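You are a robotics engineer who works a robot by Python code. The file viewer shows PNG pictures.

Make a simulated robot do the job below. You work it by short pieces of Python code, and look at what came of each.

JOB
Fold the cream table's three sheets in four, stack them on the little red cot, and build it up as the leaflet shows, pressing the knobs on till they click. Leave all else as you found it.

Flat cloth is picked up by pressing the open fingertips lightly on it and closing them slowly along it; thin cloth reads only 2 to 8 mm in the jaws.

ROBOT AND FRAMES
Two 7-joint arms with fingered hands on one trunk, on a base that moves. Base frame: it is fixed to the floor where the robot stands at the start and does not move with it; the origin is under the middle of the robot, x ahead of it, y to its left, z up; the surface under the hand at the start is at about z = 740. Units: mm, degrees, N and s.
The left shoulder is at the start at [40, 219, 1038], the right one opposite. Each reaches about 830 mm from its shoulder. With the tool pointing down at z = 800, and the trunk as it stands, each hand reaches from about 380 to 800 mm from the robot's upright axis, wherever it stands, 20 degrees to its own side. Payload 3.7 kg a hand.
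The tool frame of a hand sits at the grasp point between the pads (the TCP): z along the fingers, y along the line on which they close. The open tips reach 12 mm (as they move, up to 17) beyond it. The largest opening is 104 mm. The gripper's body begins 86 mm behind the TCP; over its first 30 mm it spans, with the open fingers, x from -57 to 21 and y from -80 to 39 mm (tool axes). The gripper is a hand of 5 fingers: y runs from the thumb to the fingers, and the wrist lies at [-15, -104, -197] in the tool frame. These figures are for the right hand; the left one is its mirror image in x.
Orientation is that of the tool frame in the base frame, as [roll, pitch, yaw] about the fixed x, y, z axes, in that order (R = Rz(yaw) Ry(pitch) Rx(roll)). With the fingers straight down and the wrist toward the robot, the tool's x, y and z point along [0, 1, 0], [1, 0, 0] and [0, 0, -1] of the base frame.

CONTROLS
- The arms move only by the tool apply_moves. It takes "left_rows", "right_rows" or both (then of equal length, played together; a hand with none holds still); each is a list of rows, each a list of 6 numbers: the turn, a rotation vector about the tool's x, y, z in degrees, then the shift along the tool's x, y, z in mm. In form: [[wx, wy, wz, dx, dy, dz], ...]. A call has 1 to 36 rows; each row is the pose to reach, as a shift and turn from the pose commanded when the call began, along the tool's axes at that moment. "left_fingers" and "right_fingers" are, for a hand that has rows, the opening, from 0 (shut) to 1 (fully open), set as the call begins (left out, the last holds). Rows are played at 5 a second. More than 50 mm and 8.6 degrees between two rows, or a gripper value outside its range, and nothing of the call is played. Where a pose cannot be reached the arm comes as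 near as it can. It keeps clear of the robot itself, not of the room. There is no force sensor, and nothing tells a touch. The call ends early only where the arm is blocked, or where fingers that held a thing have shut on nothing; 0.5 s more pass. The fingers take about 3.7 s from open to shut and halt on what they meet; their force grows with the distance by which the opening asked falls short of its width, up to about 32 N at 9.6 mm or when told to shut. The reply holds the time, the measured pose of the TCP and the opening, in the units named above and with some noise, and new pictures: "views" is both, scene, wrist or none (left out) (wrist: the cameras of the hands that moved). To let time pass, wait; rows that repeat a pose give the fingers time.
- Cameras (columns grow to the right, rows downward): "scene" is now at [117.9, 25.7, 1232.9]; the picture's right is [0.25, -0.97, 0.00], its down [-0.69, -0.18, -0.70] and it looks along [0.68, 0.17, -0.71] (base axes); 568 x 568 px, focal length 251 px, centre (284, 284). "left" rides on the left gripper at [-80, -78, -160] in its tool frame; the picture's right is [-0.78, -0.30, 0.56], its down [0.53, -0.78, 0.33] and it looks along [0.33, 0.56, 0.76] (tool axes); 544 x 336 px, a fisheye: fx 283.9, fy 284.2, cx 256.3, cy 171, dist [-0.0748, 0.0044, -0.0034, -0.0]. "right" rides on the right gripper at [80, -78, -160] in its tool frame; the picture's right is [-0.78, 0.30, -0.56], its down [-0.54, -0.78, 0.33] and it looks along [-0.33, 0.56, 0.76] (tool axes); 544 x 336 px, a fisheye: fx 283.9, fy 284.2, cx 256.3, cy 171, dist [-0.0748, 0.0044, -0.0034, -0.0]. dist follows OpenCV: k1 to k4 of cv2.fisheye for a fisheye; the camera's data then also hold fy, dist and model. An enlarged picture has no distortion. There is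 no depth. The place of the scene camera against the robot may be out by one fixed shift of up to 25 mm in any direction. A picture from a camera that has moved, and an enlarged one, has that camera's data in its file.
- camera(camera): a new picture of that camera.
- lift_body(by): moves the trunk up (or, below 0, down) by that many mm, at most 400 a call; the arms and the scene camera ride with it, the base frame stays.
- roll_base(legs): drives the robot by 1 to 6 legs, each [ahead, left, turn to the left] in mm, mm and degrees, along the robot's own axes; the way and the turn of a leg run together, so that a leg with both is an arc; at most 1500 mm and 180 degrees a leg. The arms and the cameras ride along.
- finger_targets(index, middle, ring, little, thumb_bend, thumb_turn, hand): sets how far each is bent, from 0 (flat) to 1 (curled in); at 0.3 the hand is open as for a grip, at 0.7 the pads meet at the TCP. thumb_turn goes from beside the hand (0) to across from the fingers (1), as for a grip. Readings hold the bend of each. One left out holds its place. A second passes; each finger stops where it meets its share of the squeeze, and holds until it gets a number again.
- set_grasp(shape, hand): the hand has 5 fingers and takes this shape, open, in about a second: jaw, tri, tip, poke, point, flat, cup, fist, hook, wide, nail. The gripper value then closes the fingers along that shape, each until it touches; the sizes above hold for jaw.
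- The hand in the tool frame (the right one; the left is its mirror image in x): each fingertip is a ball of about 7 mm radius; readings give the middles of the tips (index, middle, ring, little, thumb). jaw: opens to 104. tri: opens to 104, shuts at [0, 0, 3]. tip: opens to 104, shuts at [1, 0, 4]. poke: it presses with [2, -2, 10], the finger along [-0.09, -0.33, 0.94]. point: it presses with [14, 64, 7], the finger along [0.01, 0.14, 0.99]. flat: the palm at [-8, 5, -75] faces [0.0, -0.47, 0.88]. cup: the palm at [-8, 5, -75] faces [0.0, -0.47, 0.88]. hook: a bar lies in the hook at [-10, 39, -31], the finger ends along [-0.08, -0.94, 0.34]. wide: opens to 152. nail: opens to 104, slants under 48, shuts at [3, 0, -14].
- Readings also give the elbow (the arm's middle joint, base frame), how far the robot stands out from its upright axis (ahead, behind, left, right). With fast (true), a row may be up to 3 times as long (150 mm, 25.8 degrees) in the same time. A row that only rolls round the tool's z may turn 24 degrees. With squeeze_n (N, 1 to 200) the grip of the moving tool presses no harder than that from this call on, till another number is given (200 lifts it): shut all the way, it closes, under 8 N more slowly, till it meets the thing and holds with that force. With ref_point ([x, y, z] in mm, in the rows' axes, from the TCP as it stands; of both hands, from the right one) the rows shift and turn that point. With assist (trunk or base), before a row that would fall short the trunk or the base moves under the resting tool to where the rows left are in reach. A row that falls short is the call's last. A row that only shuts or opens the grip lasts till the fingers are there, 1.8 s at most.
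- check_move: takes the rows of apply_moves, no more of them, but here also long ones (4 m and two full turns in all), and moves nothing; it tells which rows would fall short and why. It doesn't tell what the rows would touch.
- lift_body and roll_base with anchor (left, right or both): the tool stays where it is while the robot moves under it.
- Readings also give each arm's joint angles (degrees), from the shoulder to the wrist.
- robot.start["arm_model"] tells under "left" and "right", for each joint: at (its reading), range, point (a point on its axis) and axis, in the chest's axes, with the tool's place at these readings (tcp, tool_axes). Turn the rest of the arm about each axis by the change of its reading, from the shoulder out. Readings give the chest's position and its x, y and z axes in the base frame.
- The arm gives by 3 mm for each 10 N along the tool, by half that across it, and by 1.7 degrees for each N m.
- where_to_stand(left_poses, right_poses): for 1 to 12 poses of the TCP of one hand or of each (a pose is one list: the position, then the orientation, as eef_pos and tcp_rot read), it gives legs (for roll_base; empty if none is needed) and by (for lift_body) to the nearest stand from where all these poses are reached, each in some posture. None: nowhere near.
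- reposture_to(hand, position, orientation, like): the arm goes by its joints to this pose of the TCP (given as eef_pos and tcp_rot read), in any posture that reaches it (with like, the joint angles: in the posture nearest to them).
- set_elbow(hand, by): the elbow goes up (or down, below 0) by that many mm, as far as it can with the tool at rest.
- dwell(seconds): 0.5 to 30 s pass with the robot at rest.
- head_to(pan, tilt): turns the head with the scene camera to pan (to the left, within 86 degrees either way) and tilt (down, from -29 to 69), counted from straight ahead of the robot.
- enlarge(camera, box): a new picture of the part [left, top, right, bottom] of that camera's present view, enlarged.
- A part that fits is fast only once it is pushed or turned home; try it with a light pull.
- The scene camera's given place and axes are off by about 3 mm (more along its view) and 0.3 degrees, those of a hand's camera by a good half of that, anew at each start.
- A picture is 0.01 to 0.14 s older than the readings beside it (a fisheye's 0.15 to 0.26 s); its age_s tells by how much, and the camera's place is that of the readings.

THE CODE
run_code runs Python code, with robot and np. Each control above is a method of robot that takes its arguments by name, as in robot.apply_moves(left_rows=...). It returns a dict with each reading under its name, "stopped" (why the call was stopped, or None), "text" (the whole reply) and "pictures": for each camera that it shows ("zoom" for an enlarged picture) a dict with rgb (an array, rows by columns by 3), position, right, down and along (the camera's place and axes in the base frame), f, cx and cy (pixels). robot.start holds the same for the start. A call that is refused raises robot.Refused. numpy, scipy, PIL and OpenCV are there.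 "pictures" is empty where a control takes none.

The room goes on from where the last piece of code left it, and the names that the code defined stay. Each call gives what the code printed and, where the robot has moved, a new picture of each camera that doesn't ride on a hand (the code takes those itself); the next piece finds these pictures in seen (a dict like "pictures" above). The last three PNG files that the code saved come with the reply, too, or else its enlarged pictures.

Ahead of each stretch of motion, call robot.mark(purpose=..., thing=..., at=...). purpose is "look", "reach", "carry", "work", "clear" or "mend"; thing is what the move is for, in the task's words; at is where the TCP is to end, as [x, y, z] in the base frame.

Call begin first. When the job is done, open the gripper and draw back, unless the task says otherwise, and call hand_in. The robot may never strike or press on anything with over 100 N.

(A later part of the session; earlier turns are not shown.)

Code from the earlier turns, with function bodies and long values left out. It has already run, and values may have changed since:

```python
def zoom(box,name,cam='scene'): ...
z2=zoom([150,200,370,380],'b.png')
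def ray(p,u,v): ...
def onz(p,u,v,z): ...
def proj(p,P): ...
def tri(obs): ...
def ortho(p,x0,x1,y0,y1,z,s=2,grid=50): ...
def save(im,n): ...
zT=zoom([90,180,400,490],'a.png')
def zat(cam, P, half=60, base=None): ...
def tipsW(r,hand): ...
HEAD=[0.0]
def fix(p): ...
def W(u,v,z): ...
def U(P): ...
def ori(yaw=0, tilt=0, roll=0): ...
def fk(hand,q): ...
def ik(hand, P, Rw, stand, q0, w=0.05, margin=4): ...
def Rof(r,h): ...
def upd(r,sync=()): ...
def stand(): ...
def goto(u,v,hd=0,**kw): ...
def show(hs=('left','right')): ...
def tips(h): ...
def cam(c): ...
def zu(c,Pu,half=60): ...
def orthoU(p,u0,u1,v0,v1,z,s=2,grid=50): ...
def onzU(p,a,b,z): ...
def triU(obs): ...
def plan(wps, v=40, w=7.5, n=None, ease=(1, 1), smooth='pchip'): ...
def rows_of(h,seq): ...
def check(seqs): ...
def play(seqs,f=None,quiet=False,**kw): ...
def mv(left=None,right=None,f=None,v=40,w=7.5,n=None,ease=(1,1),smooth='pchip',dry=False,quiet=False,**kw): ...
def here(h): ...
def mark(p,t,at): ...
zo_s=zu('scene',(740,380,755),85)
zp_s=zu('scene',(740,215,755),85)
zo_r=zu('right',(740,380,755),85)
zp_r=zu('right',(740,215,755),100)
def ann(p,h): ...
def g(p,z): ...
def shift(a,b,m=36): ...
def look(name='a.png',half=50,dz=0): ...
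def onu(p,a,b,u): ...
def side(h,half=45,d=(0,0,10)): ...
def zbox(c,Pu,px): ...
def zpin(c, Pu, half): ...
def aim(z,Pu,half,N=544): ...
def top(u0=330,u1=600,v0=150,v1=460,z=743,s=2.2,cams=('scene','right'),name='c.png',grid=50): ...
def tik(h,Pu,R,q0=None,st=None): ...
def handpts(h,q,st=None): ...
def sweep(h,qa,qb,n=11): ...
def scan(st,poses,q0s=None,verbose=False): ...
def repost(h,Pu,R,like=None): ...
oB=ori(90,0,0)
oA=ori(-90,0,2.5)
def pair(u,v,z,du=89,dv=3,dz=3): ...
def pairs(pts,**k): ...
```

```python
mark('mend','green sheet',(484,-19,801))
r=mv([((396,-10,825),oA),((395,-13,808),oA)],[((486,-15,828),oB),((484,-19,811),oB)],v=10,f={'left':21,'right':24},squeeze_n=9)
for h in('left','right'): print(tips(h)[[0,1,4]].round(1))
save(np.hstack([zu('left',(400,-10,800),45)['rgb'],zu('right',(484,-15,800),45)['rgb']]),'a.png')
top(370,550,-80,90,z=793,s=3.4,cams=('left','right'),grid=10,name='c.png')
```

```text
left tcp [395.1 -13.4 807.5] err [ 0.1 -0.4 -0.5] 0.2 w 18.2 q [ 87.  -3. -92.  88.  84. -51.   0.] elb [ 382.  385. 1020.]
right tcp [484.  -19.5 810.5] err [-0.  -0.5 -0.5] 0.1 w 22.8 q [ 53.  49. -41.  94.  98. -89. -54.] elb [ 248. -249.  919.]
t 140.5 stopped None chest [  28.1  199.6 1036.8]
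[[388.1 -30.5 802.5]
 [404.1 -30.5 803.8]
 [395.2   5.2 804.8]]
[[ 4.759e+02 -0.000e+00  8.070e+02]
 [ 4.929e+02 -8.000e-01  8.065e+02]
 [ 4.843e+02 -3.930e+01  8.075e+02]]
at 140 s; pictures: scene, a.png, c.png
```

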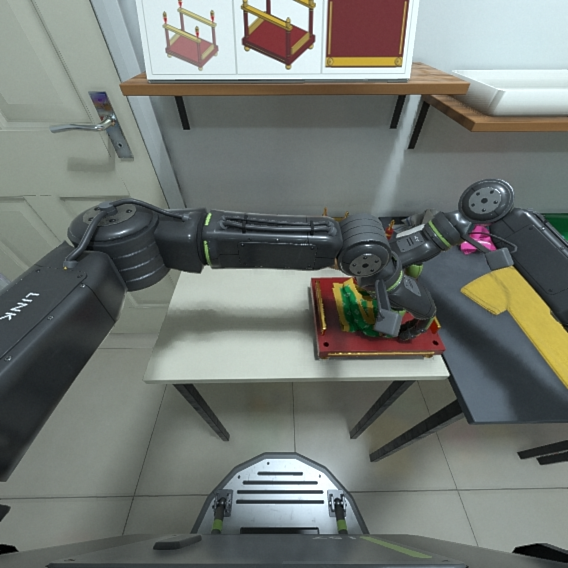

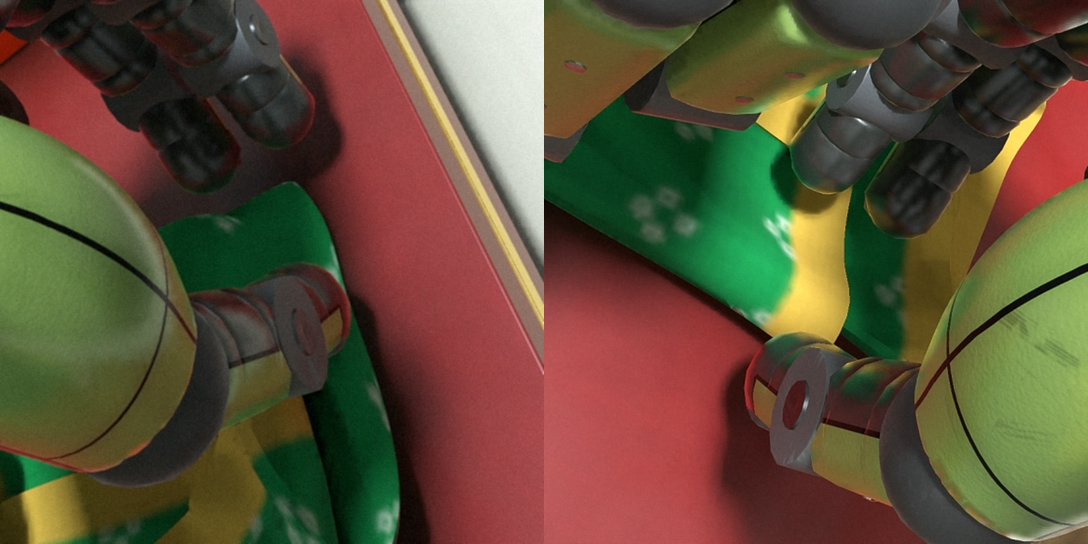

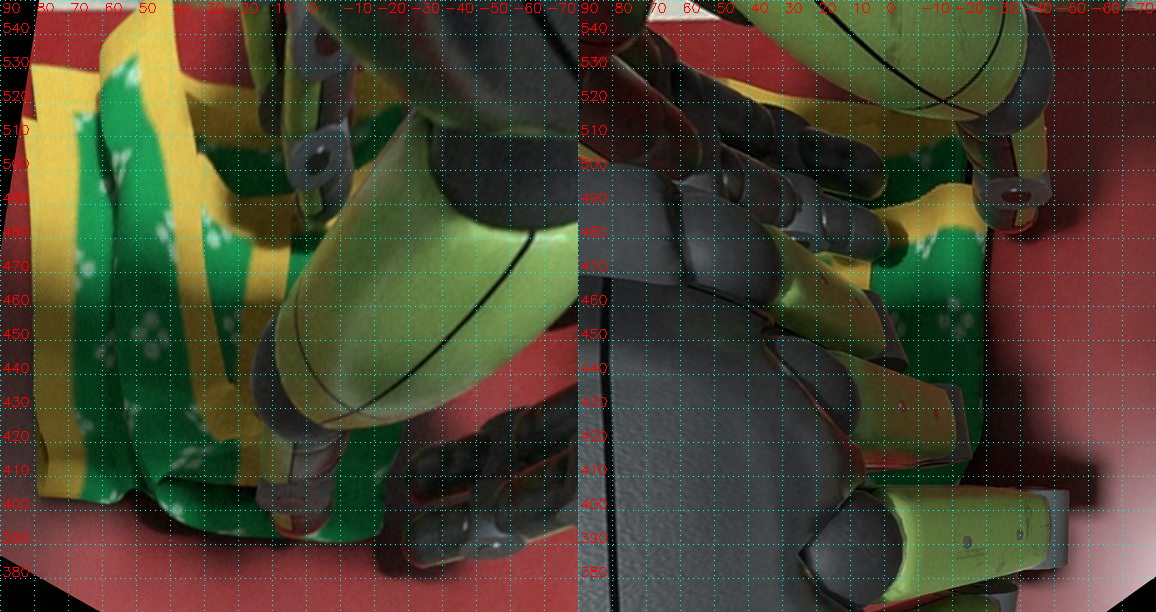

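```python
r=mv([((400,-12.5,796),oA)],[((483,-18.5,799),oB)],v=10)
r=mv([((400,-12.5,796),oA)],[((483,-18.5,799),oB)],n=1,f=0,squeeze_n=9)
for h in('left','right'): print(tips(h)[[0,1,4]].round(1))
save(np.hstack([zu('left',(410,-10,800),45)['rgb'],zu('right',(478,-15,800),45)['rgb']]),'a.png')
save(zu('scene',(450,10,810),110)['rgb'],'b.png')
```

```text
left tcp [399.6 -13.  799.1] err [-0.4 -0.5  3.1] 0.2 w 19.3 q [ 86.  -3. -93.  86.  84. -50.  -1.] elb [ 382.  385. 1014.]
right tcp [483.2 -18.4 801.4] err [0.2 0.1 2.4] 0.4 w 23.9 q [ 52.  49. -41.  94.  98. -88. -55.] elb [ 246. -249.  915.]
t 141.7 stopped None chest [  27.1  200.2 1037. ]
left tcp [400.3 -13.4 798.7] err [ 0.3 -0.9  2.7] 0.2 w 0.0 q [ 86.  -3. -93.  86.  84. -50.  -1.] elb [ 382.  385. 1013.]
right tcp [482.6 -17.9 802.2] err [-0.4  0.6  3.2] 0.3 w 0.0 q [ 52.  49. -41.  94.  98. -88. -55.] elb [ 246. -249.  915.]
t 143.8 stopped None chest [  26.9  200.2 1037. ]
[[392.2 -13.9 794.8]
 [409.4 -15.2 794.8]
 [401.4  -1.9 795.3]]
[[472.5 -12.3 796.6]
 [492.  -12.2 798.5]
 [481.5 -27.8 798.6]]
at 144 s; pictures: scene, a.png, b.png
```

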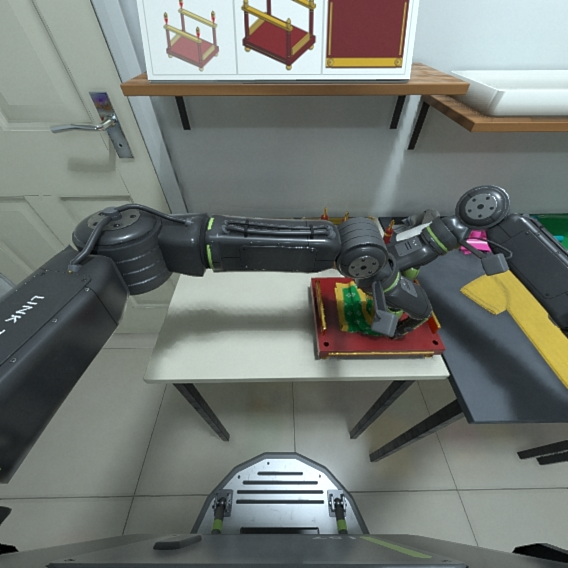

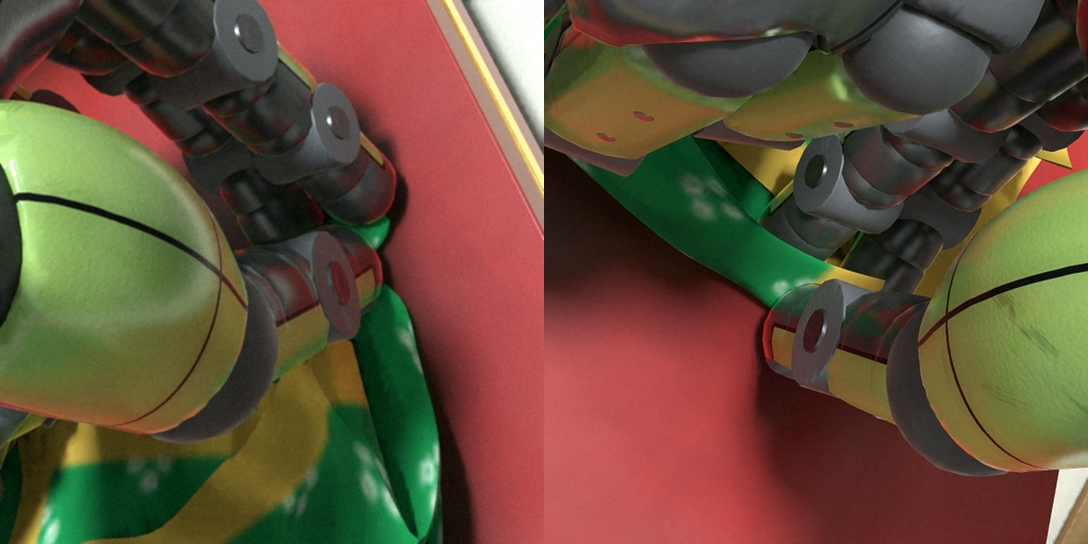

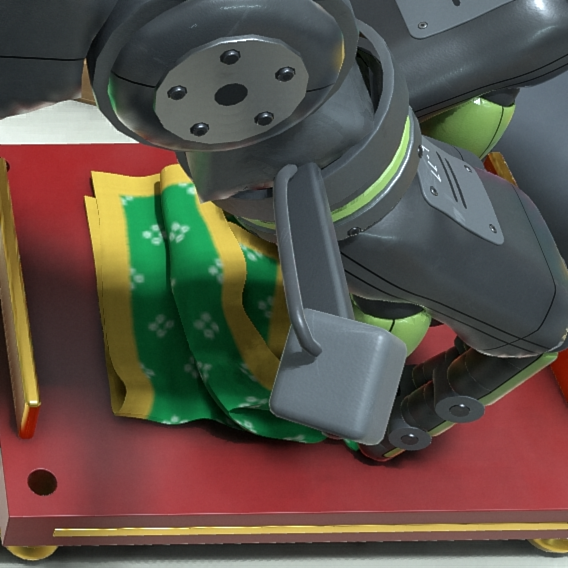

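```python
mark('mend','green sheet',(490,-20,940))
r=mv([((400,-10,815),oA),((406,-20,940),oA)],[((484,-14,818),oB),((491,-22,943),oB)],v=20)
save(np.hstack([zu('left',(450,-20,860),85)['rgb'],zu('right',(450,-20,860),85)['rgb']]),'a.png')
zs_=zu('scene',(450,-20,860),110);save(zs_['rgb'],'b.png')
```

```text
left tcp [406.2 -20.5 939.7] err [ 0.2 -0.5 -0.3] 0.1 w 0.0 q [103.  -4. -86.  81. 103. -58.  -5.] elb [ 373.  376. 1109.]
right tcp [491.3 -22.7 942.5] err [ 0.3 -0.7 -0.5] 0.1 w 0.0 q [  71.   45.  -39.   89.  104. -102.  -45.] elb [ 289. -235.  975.]
t 146.3 stopped None chest [  28.2  199.7 1035.9]
at 147 s; pictures: scene, a.png, b.png
```

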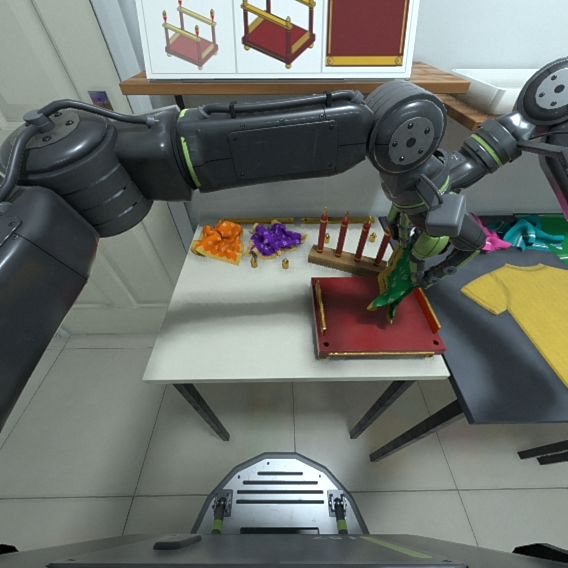

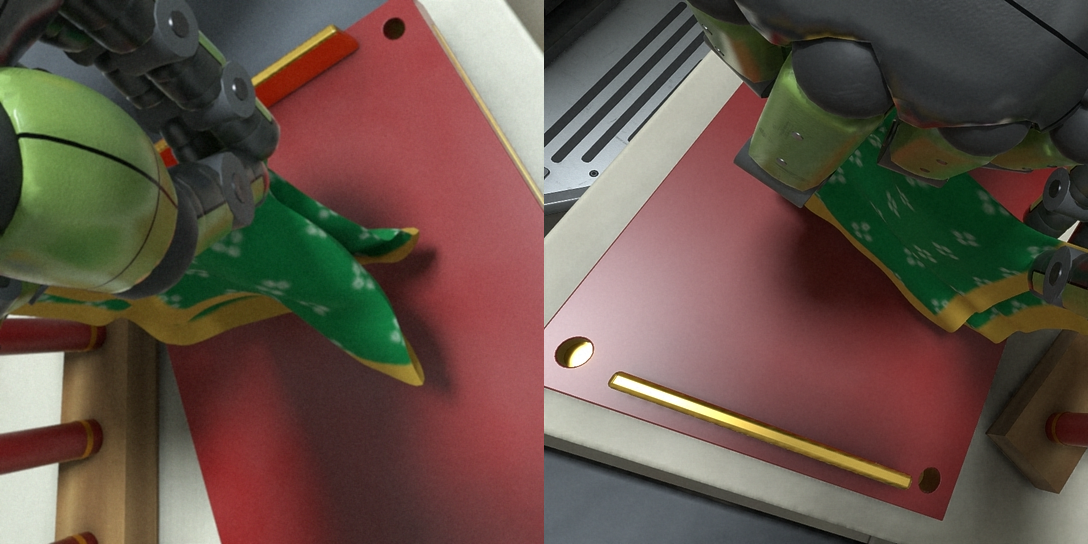

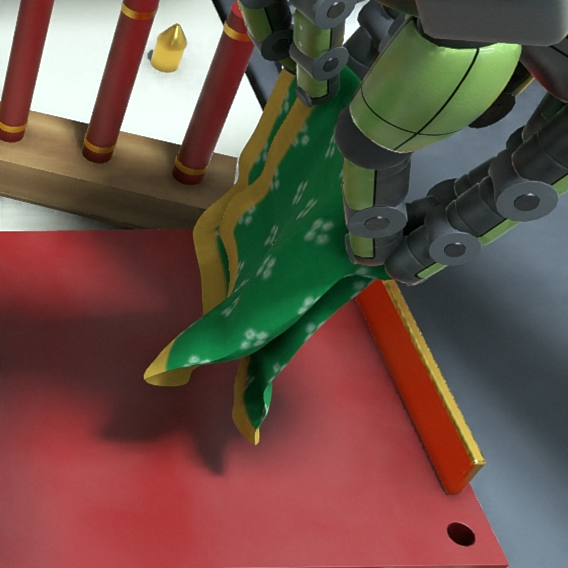

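```python
mark('mend','green sheet',(493,-48,809))
wl,wr=pairs([(408,40,945),(408,66,935),(408,54,910),(408,-28,824),(408,-46,806)],du=85,dv=-2,dz=3)
r=mv(wl,wr,v=18)
save(np.hstack([zu('left',(450,10,800),85)['rgb'],zu('right',(450,-10,800),85)['rgb']]),'a.png')
zs_=zu('scene',(450,10,810),110);save(zs_['rgb'],'b.png')
top(370,550,-80,100,z=793,s=3.2,cams=('scene','left'),grid=10,name='c.png')
```

```text
left tcp [408.1 -46.7 805.8] err [ 0.1 -0.7 -0.2] 0.3 w 0.0 q [ 87.  -9. -93.  77.  88. -50.  -4.] elb [ 377.  350. 1021.]
right tcp [492.8 -48.4 808.2] err [-0.2 -0.4 -0.8] 0.1 w 0.0 q [ 54.  51. -41.  90. 100. -90. -59.] elb [ 244. -255.  924.]
t 151.1 stopped None chest [  28.2  199.5 1036.1]
at 151 s; pictures: scene, a.png, b.png, c.png
```

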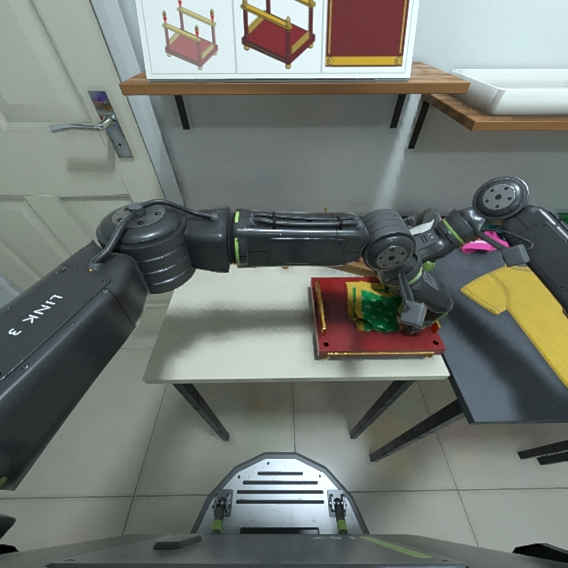

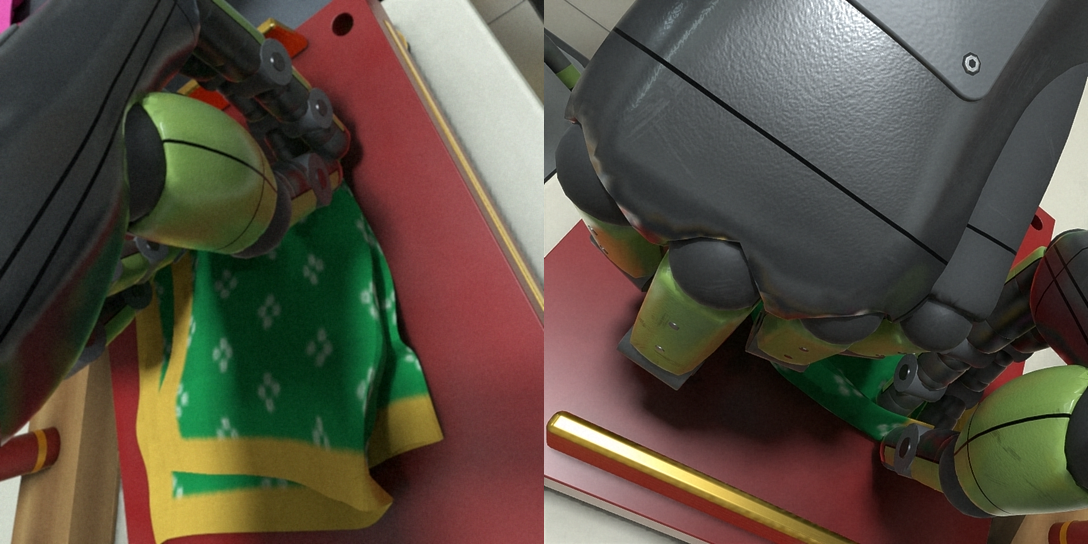

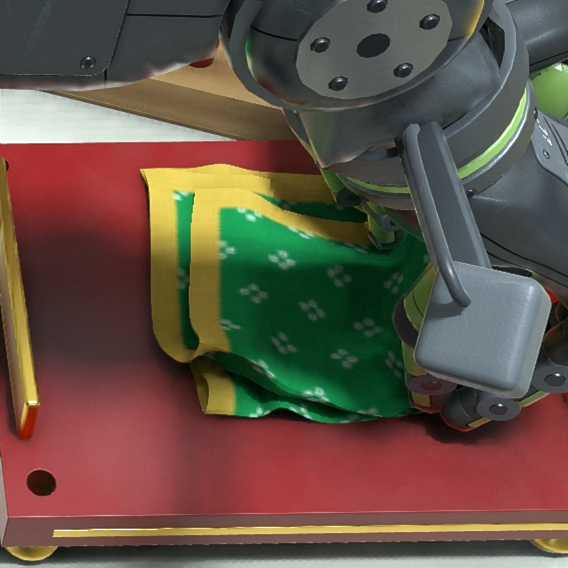

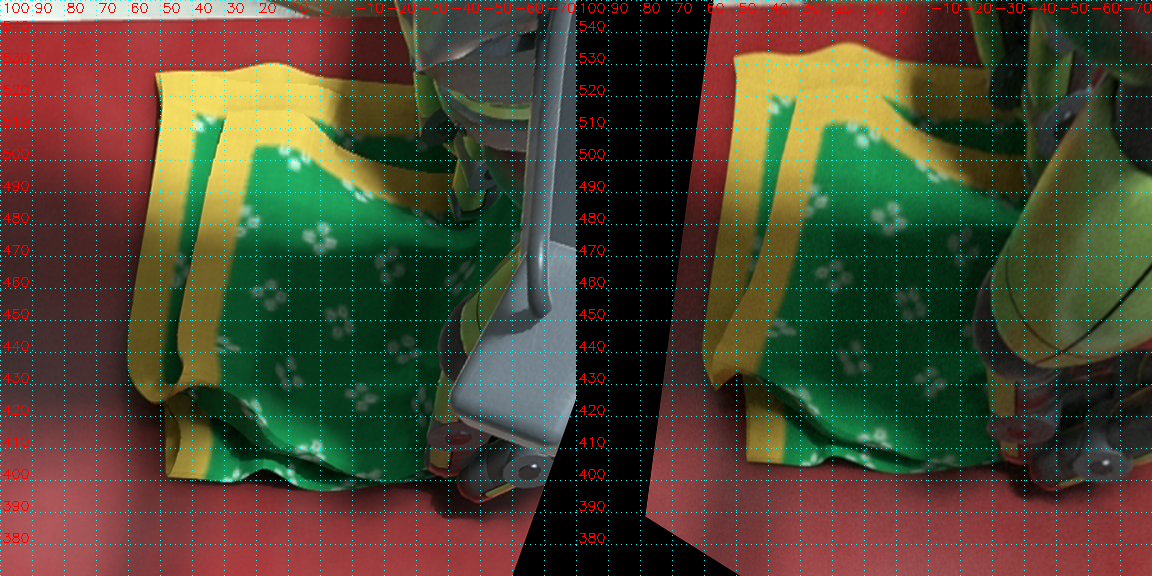

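```python
mark('clear','green sheet',(400,200,900))
wl,wr=pairs([(408,-46,806)],du=85,dv=-2,dz=3)
r=mv(wl,wr,n=1,f=16,squeeze_n=200,quiet=True)
r=mv([((408,-46,835),oA),((400,60,900),oA),((420,260,900),ori(-60))],[((493,-48,838),oB),((495,-48,880),oB),((470,-60,900),ori(65))],v=35)
zs_=zu('scene',(450,10,800),100);save(zs_['rgb'],'b.png')
top(370,550,-80,100,z=793,s=3.2,cams=('scene','right'),grid=10,name='c.png')
save(np.hstack([zu('left',(450,10,800),75)['rgb'],zu('right',(450,0,800),85)['rgb']]),'a.png')
```

```text
left tcp [420.5 259.8 899.3] err [ 0.5 -0.2 -0.7] 0.2 w 16.8 q [ 98.  47. -86. 123.  88. -60.  20.] elb [ 297.  638. 1070.]
right tcp [469.5 -60.  899.8] err [-0.5  0.  -0.2] 0.1 w 18.9 q [ 57.  61. -34. 105.  98. -86. -27.] elb [ 212. -289.  961.]
t 155.4 stopped None chest [  27.7  201.  1036.1]
at 155 s; pictures: scene, b.png, c.png, a.png
```

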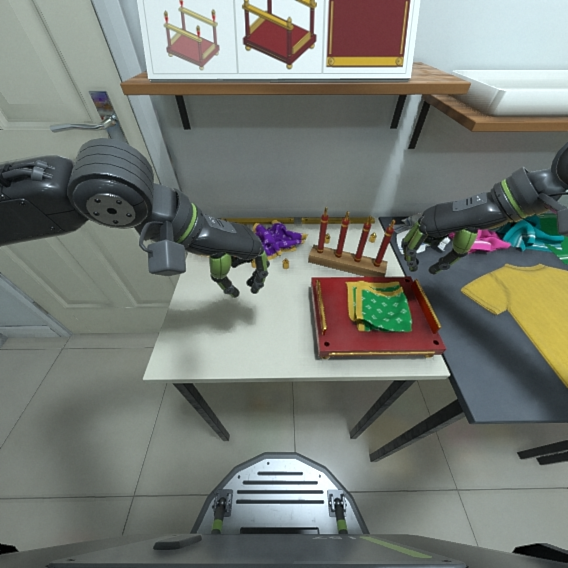

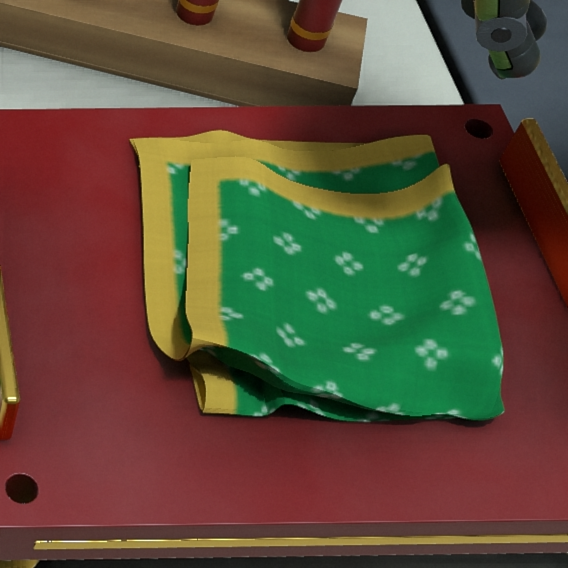

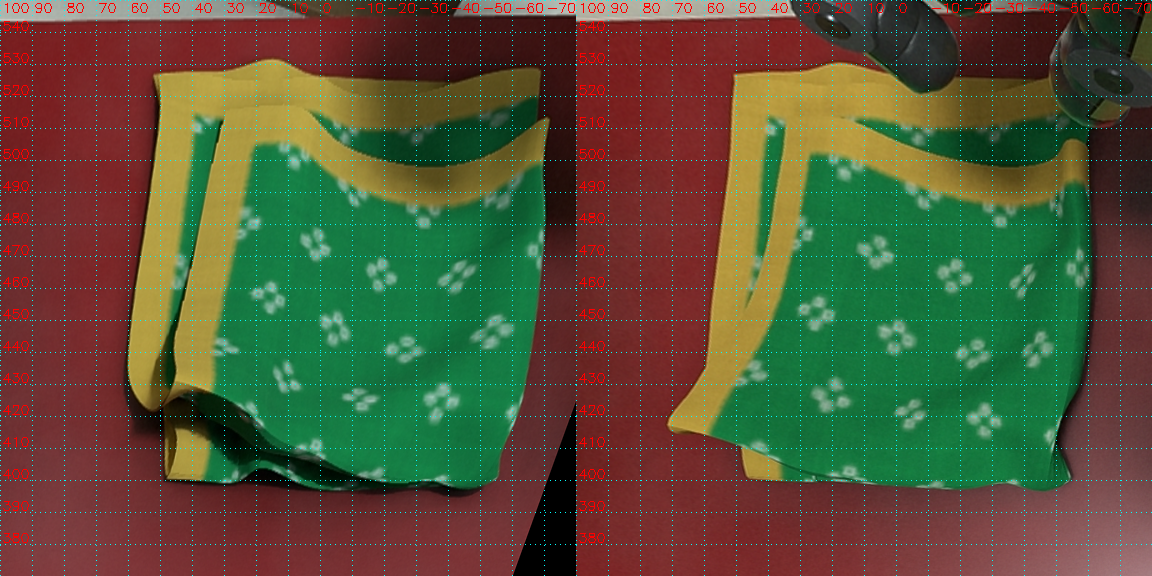

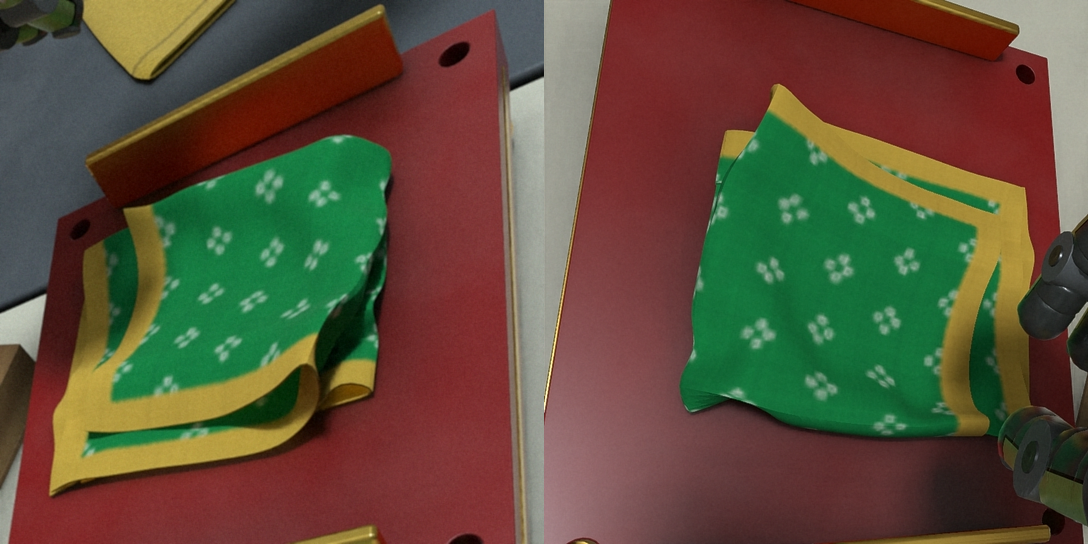

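```python
so=zpin('scene',(735,225,755),100); save(so['rgb'],'a.png')
lo=zpin('left',(735,380,755),100); lp=zpin('left',(735,225,755),100); rp=zpin('right',(735,225,755),100); ro=zpin('right',(735,380,755),100)
save(np.vstack([np.hstack([lo['rgb'],lp['rgb']]),np.hstack([ro['rgb'],rp['rgb']])]),'b.png')
sp=zu('scene',(680,30,820),130); save(sp['rgb'],'c.png')
print(U(lo['position']),U(rp['position']))
```

```text
[ 312.88004842  285.43007077 1060.2       ] [ 364.39778529  -96.72385474 1059.2       ]
at 155 s; pictures: a.png, b.png, c.png
```

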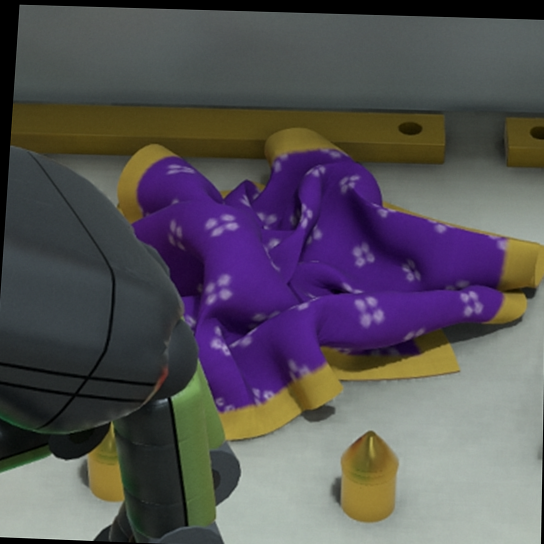

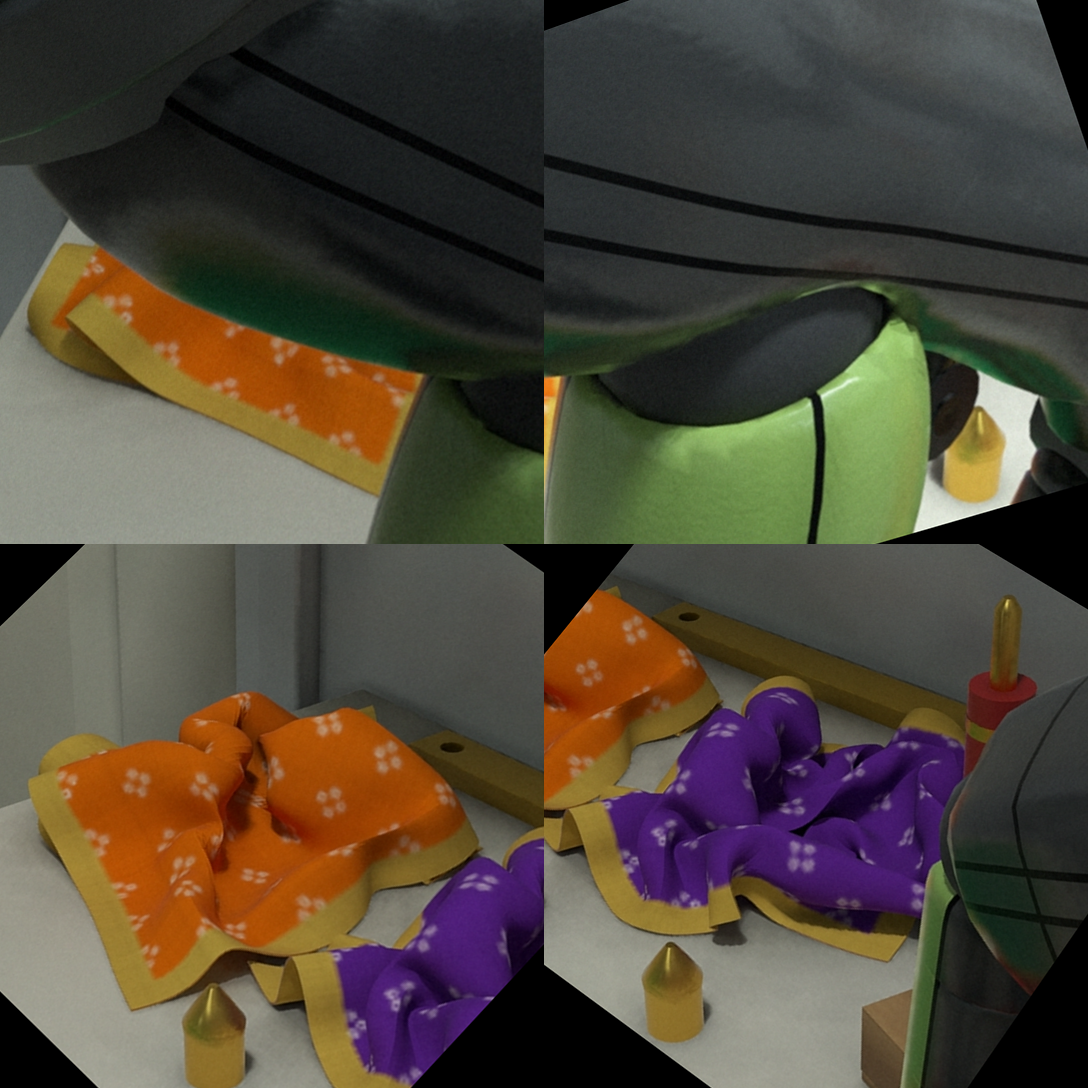

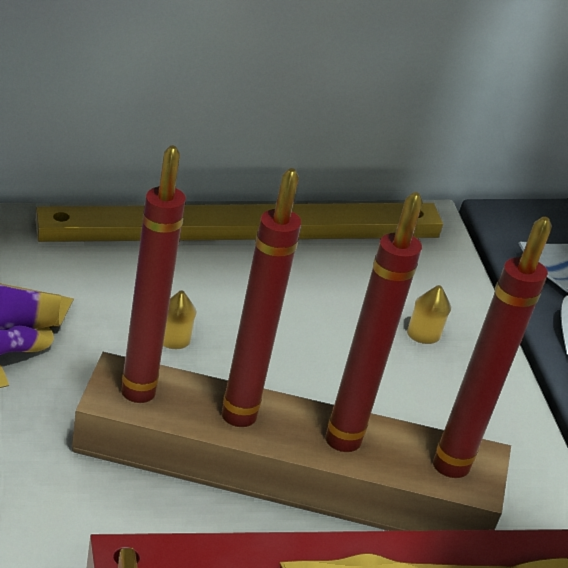

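```python
HEAD0=HEAD[0]; HEAD[0]=0; zT0=fix(zT); z20=fix(z2); HEAD[0]=HEAD0
for p,q in zip([(391,38),(426,49),(461,61),(501,74)],[(172,148),(291,170),(416,194),(544,219)]): print(triU([(zT0,*p),(sp,*q)]))
print('orange',[onzU(zo_s,*x,742).round() for x in [(488,549)]])
print(triU([(zo_s,275,116),(zo_r,391,203)]),triU([(zo_s,72,247),(zo_r,203,180)]))
print('purple',triU([(zp_s,491,411),(zp_r,897-544,458)]),triU([(zo_s,543,229),(zp_r,683-544,94)]),triU([(zo_s,518,450),(ro,251,963-544)]))
save(np.hstack([orthoU(zo_r,610,870,290,480,745,s=3,grid=20),orthoU(zo_s,610,870,290,480,745,s=3,grid=20)]),'a.png')
save(np.hstack([orthoU(zp_r,610,870,110,330,745,s=3,grid=20),orthoU(zp_s,610,870,110,330,745,s=3,grid=20)]),'b.png')
```

```text
(array([659.5,  95.4, 903.1]), [0.7, 0.7])
(array([646.2,  47.5, 901.3]), [0.5, 0.5])
(array([623.8,   2. , 904.4]), [0.4, 0.4])
(array([612. , -47. , 900.8]), [0.2, 0.2])
orange [array([635., 315., 742.])]
(array([785.1, 383.4, 785.9]), [0.6, 0.6]) (array([761.1, 446.3, 754.5]), [0.1, 0.1])
purple (array([697. , 156.6, 742.3]), [0.2, 0.2]) (array([774.9, 301.1, 752.1]), [0.5, 0.5]) (array([669.6, 307.4, 750.4]), [0.7, 0.7])
at 155 s; pictures: a.png, b.png
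```

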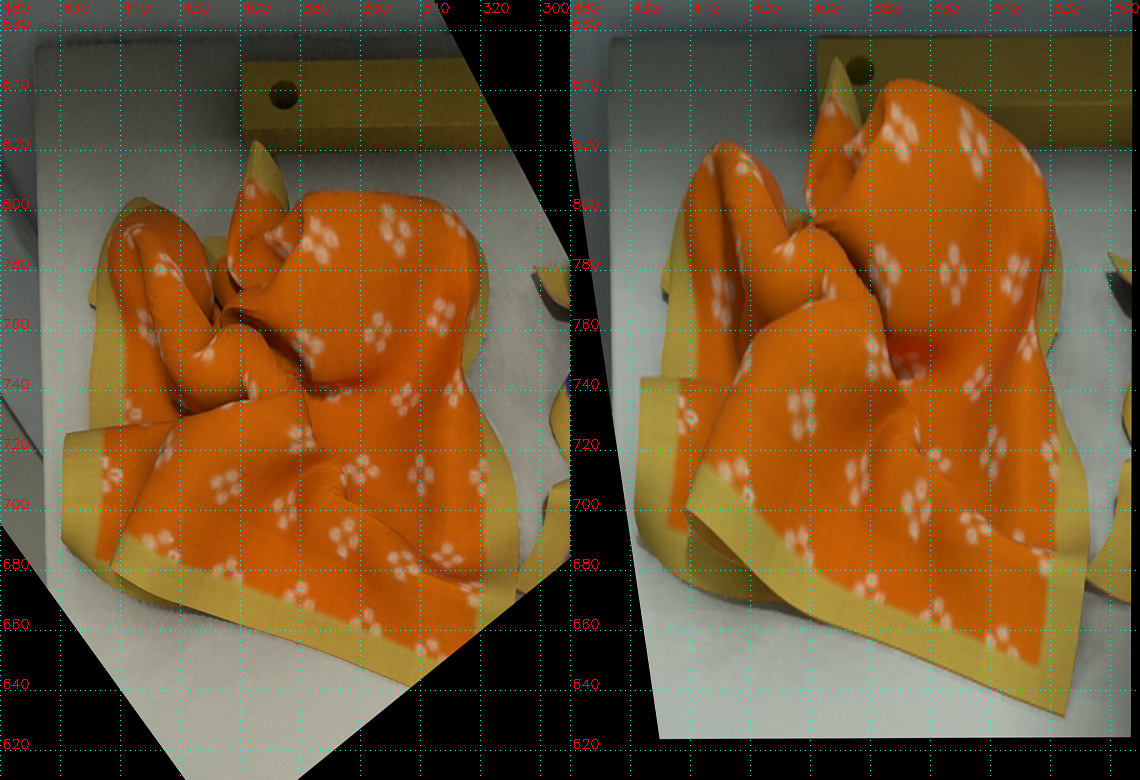

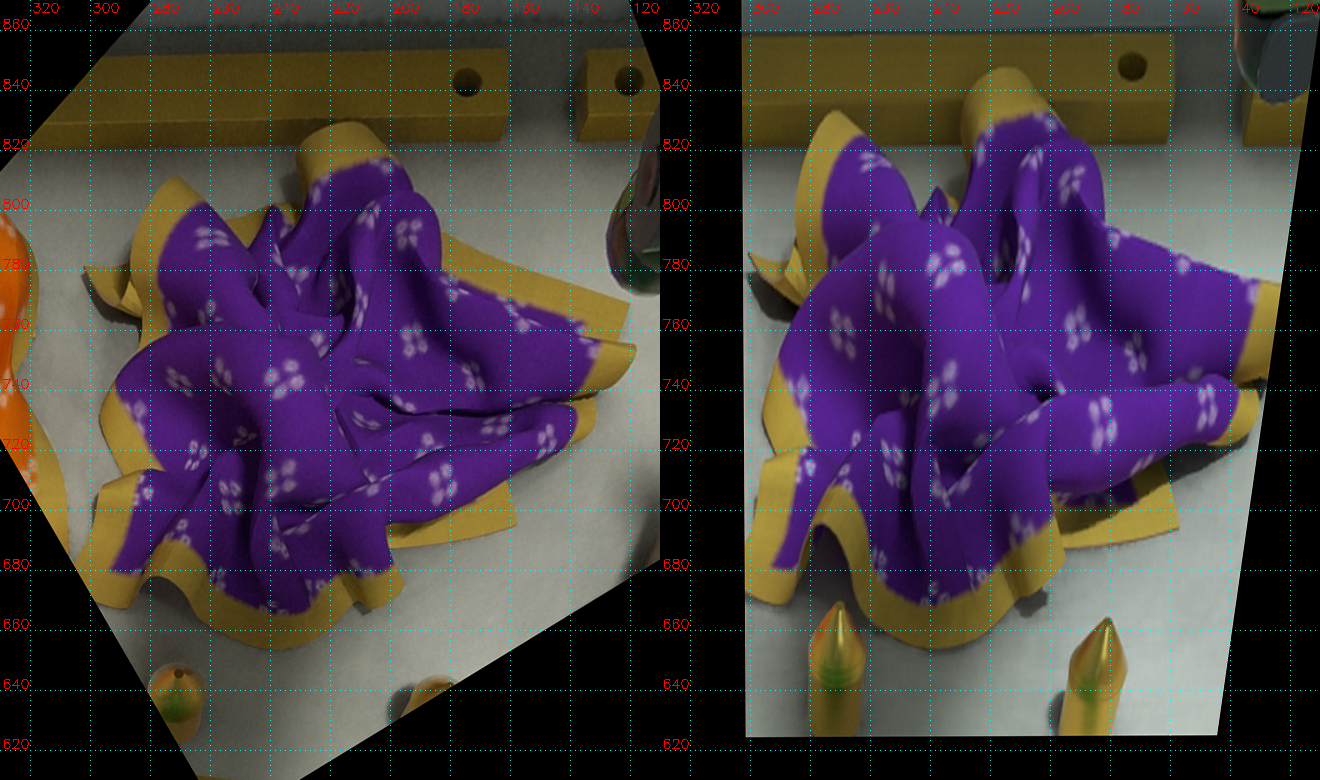

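```python
oL2=ori(-30,15); oR2=ori(30,0)
tik('left',(783,385,778),oL2); tik('right',(654,326,752),oR2)
wl=[((560,380,890),ori(-45,8)),((700,395,860),oL2),((765,392,830),oL2)]
wr=[((470,100,900),ori(50)),((560,255,865),ori(35)),((648,324,790),oR2)]
mv(wl,wr,dry=True)
```

```text
left [783 385 778] [ 77.  18. -72.  27. 100. -38. -36.] 0.4 0.0 elbow [367. 496. 973.]
right [654 326 752] [ 70. -11. -65.  42.  44. -58.  20.] 0.1 0.0 elbow [359.  58. 942.]
16 rows
every row is in reach
left fingertips at the last pose, as now bent (base frame): [[726.0, 463.0, 830.0], [734.0, 479.0, 830.0], [706.0, 508.0, 881.0], [708.0, 520.0, 887.0], [702.0, 483.0, 823.0]]
right fingertips at the last pose, as now bent (base frame): [[613.0, 412.0, 786.0], [624.0, 398.0, 786.0], [616.0, 372.0, 845.0], [621.0, 363.0, 852.0], [594.0, 387.0, 788.0]]
at 155 s; pictures: scene
```

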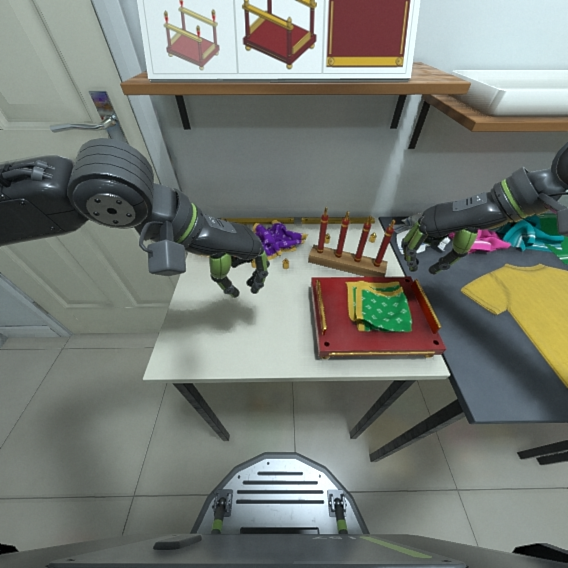

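```python
oL2=ori(-45,15)
for st in [(80,220,0,1037),(95,220,0,1037)]:
    print(st)
    P={'left':[((783,385,778),oL2),((560,420,1010),ori(-35,15)),((440,420,870),ori(-35,5)),((560,420,760),ori(-35,5)),((460,310,752),oA),((408,66,965),oA),((408,-46,830),oA)],
       'right':[((654,326,752),oR2),((560,205,1010),ori(30,15)),((440,205,870),ori(30,5)),((560,205,760),ori(30,5)),((548,310,752),oB),((495,66,965),oB),((495,-46,830),oB)]}
    print(scan(st,P,verbose=True))
```

```text
(80, 220, 0, 1037)
left (783, 385, 778) [ 73.  27. -70.  45. 104. -45. -44.] 0.5 0.1 elb [399. 564. 960.]
left (560, 420, 1010) [ 89.  65. -61. 115.  87. -65.  18.] 0.2 0.0 elb [ 270.  717. 1045.]
left (440, 420, 870) [ 77.  79. -71. 137.  77. -58.  27.] 13.7 1.9 elb [ 199.  745. 1027.]
left (560, 420, 760) [ 66.  63. -78. 114.  62. -45.  21.] 0.1 0.0 elb [267. 712. 977.]
left (460, 310, 752) [ 66.  50. -78. 116.  90. -57. -32.] 0.1 0.0 elb [320. 669. 953.]
left (408, 66, 965) [ 97.   6. -73. 101.  93. -69.   7.] 0.1 0.0 elb [ 433.  452. 1082.]
left (408, -46, 830) [ 85. -12. -87.  84.  79. -56.   7.] 0.1 0.0 elb [ 423.  352. 1015.]
right (654, 326, 752) [ 62.  -2. -61.  67.  35. -70.  28.] 0.2 0.0 elb [401.  27. 896.]
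right (560, 205, 1010) [ 74.  19. -42. 114.  49. -99.  38.] 0.1 0.0 elb [414. -91. 967.]
right (440, 205, 870) [  57.   22.  -54.  137.   41. -107.   53.] 0.6 0.1 elb [ 378. -103.  885.]
right (560, 205, 760) [ 50.  26. -59. 111.  33. -77.  38.] 0.1 0.0 elb [ 348. -123.  856.]
right (548, 310, 752) [ 56.   6. -55.  79.  69. -78. -34.] 0.2 0.0 elb [388. -16. 870.]
right (495, 66, 965) [  68.   38.  -32.  103.  101. -104.  -27.] 0.1 0.0 elb [ 363. -187.  956.]
right (495, -46, 830) [ 43.  55. -26. 101. 100. -96. -54.] 0.1 0.0 elb [ 262. -253.  910.]
[np.float64(19.5), np.float64(0.8)]
(95, 220, 0, 1037)
left (783, 385, 778) [ 72.  31. -72.  53. 102. -43. -39.] 0.4 0.1 elb [404. 584. 959.]
left (560, 420, 1010) [ 90.  67. -62. 118.  88. -65.  19.] 0.2 0.0 elb [ 274.  723. 1048.]
left (440, 420, 870) [ 79.  80. -73. 137.  80. -58.  25.] 23.0 3.2 elb [ 208.  747. 1030.]
left (560, 420, 760) [ 67.  65. -80. 117.  61. -45.  24.] 0.1 0.0 elb [273. 718. 982.]
left (460, 310, 752) [ 67.  52. -80. 119.  89. -55. -29.] 0.1 0.0 elb [330. 674. 958.]
left (408, 66, 965) [ 98.   6. -74. 104.  93. -68.  10.] 0.1 0.0 elb [ 447.  453. 1089.]
left (408, -46, 830) [ 87. -12. -89.  86.  78. -55.  10.] 0.1 0.0 elb [ 438.  351. 1021.]
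right (654, 326, 752) [ 60.  -1. -61.  72.  33. -72.  30.] 0.1 0.0 elb [413.  22. 887.]
right (560, 205, 1010) [  73.   18.  -41.  117.   49. -101.   40.] 0.1 0.0 elb [429. -88. 963.]
right (440, 205, 870) [  59.   21.  -55.  137.   43. -108.   56.] 9.4 1.2 elb [398. -97. 891.]
right (560, 205, 760) [ 50.  27. -61. 114.  32. -78.  41.] 0.1 0.0 elb [ 362. -129.  858.]
right (548, 310, 752) [ 55.   8. -57.  83.  69. -77. -31.] 0.2 0.0 elb [401. -25. 867.]
right (495, 66, 965) [  68.   40.  -33.  106.  103. -102.  -25.] 0.1 0.0 elb [ 370. -197.  958.]
right (495, -46, 830) [ 41.  58. -27. 104. 102. -93. -54.] 0.1 0.0 elb [ 263. -264.  917.]
[np.float64(32.8), np.float64(13.0)]
at 155 s; pictures: none, as the robot has not moved
```

```python
mark('reach','orange sheet',(765,392,830))
goto(70,220)
oL2=ori(-42,17); oR2=ori(30,0)
wl=[((590,385,890),ori(-50,8)),((710,400,860),oL2),((768,395,825),oL2)]
wr=[((505,110,915),ori(50)),((565,255,870),ori(35)),((648,324,790),oR2)]
mv(wl,wr,dry=True)
r=mv(wl,wr,f={'left':28,'right':34})
for h in('left','right'): print(tips(h)[[0,1,4]].round(1))
a=zu('left',(780,385,780),55); b=zu('right',(655,328,750),55)
save(np.hstack([a['rgb'],b['rgb']]),'a.png')
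c=zu('right',(780,385,785),55); d=zu('scene',(780,385,785),55); save(np.hstack([c['rgb'],d['rgb'][:544,:544]]),'b.png')
```

```text
base [ 72.  218.1   0. ] -0.2 None
15 rows
every row is in reach
left fingertips at the last pose, as now bent (base frame): [[725.0, 464.0, 826.0], [736.0, 478.0, 826.0], [714.0, 514.0, 876.0], [718.0, 526.0, 882.0], [706.0, 489.0, 817.0]]
right fingertips at the last pose, as now bent (base frame): [[614.0, 412.0, 786.0], [624.0, 398.0, 786.0], [616.0, 372.0, 845.0], [622.0, 362.0, 852.0], [594.0, 387.0, 788.0]]
left tcp [768.1 394.3 825. ] err [ 0.1 -0.7  0. ] 0.4 w 27.8 q [ 79.  34. -77.  57. 104. -41. -32.] elb [381. 600. 988.]
right tcp [648.5 324.3 789.4] err [ 0.5  0.3 -0.6] 0.1 w 35.9 q [ 69.   0. -66.  70.  42. -72.  32.] elb [410.  15. 931.]
t 160.9 stopped None chest [  73.3  221.  1035.6]
[[777.9 373.  827.3]
 [789.7 386.6 826.8]
 [752.9 407.9 816.2]]
[[664.8 344.1 785.2]
 [673.9 328.6 785.8]
 [626.5 311.6 787.7]]
at 161 s; pictures: scene, a.png, b.png
```

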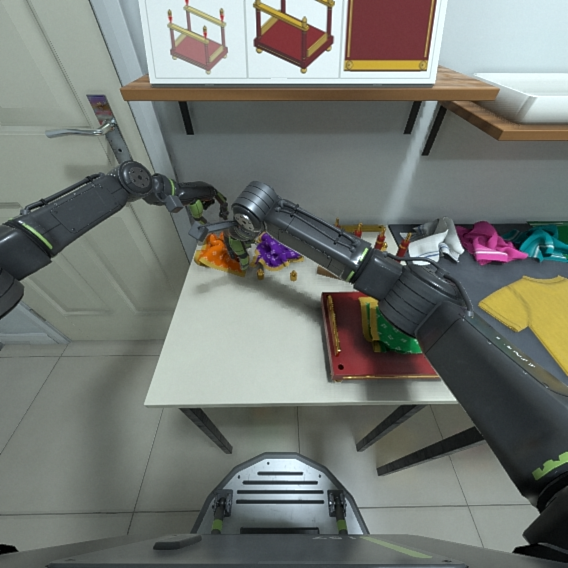

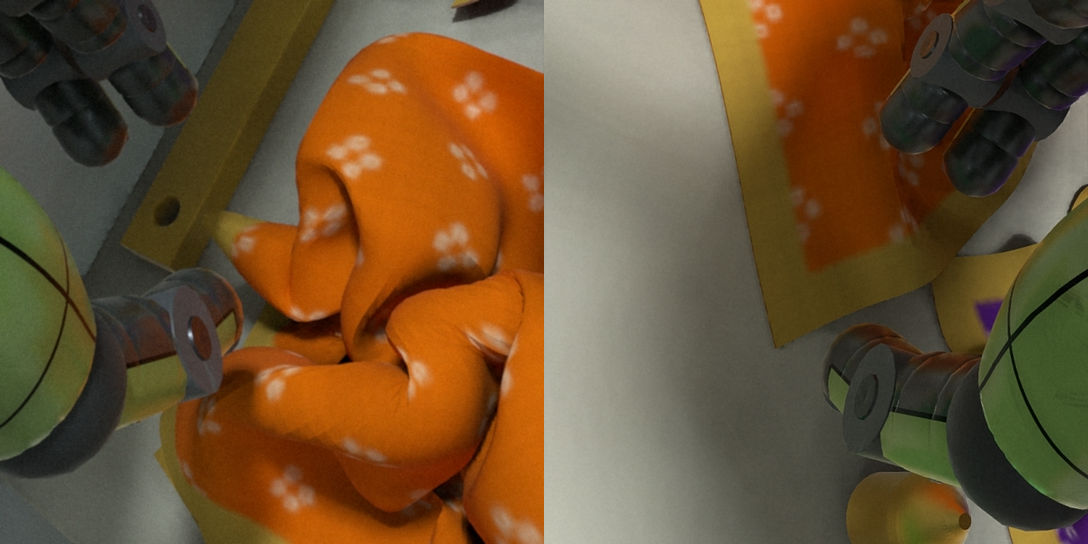

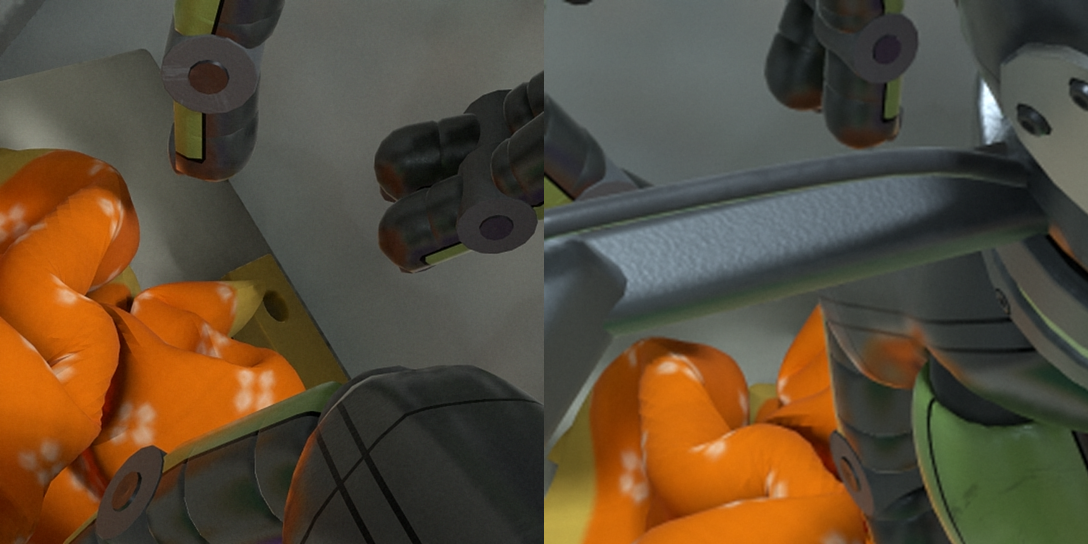

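```python
a=zu('left',(782,384,780),22); c=zu('right',(782,384,780),22)
save(np.hstack([a['rgb'],c['rgb']]),'a.png')
a2=zu('left',(740,440,755),50); c2=zu('right',(730,435,755),55)
save(np.hstack([a2['rgb'],c2['rgb']]),'b.png')
a3=zu('left',(770,330,755),50); c3=zu('right',(680,430,755),40)
save(np.hstack([a3['rgb'],c3['rgb']]),'c.png')
```

```text
at 161 s; pictures: a.png, b.png, c.png
```

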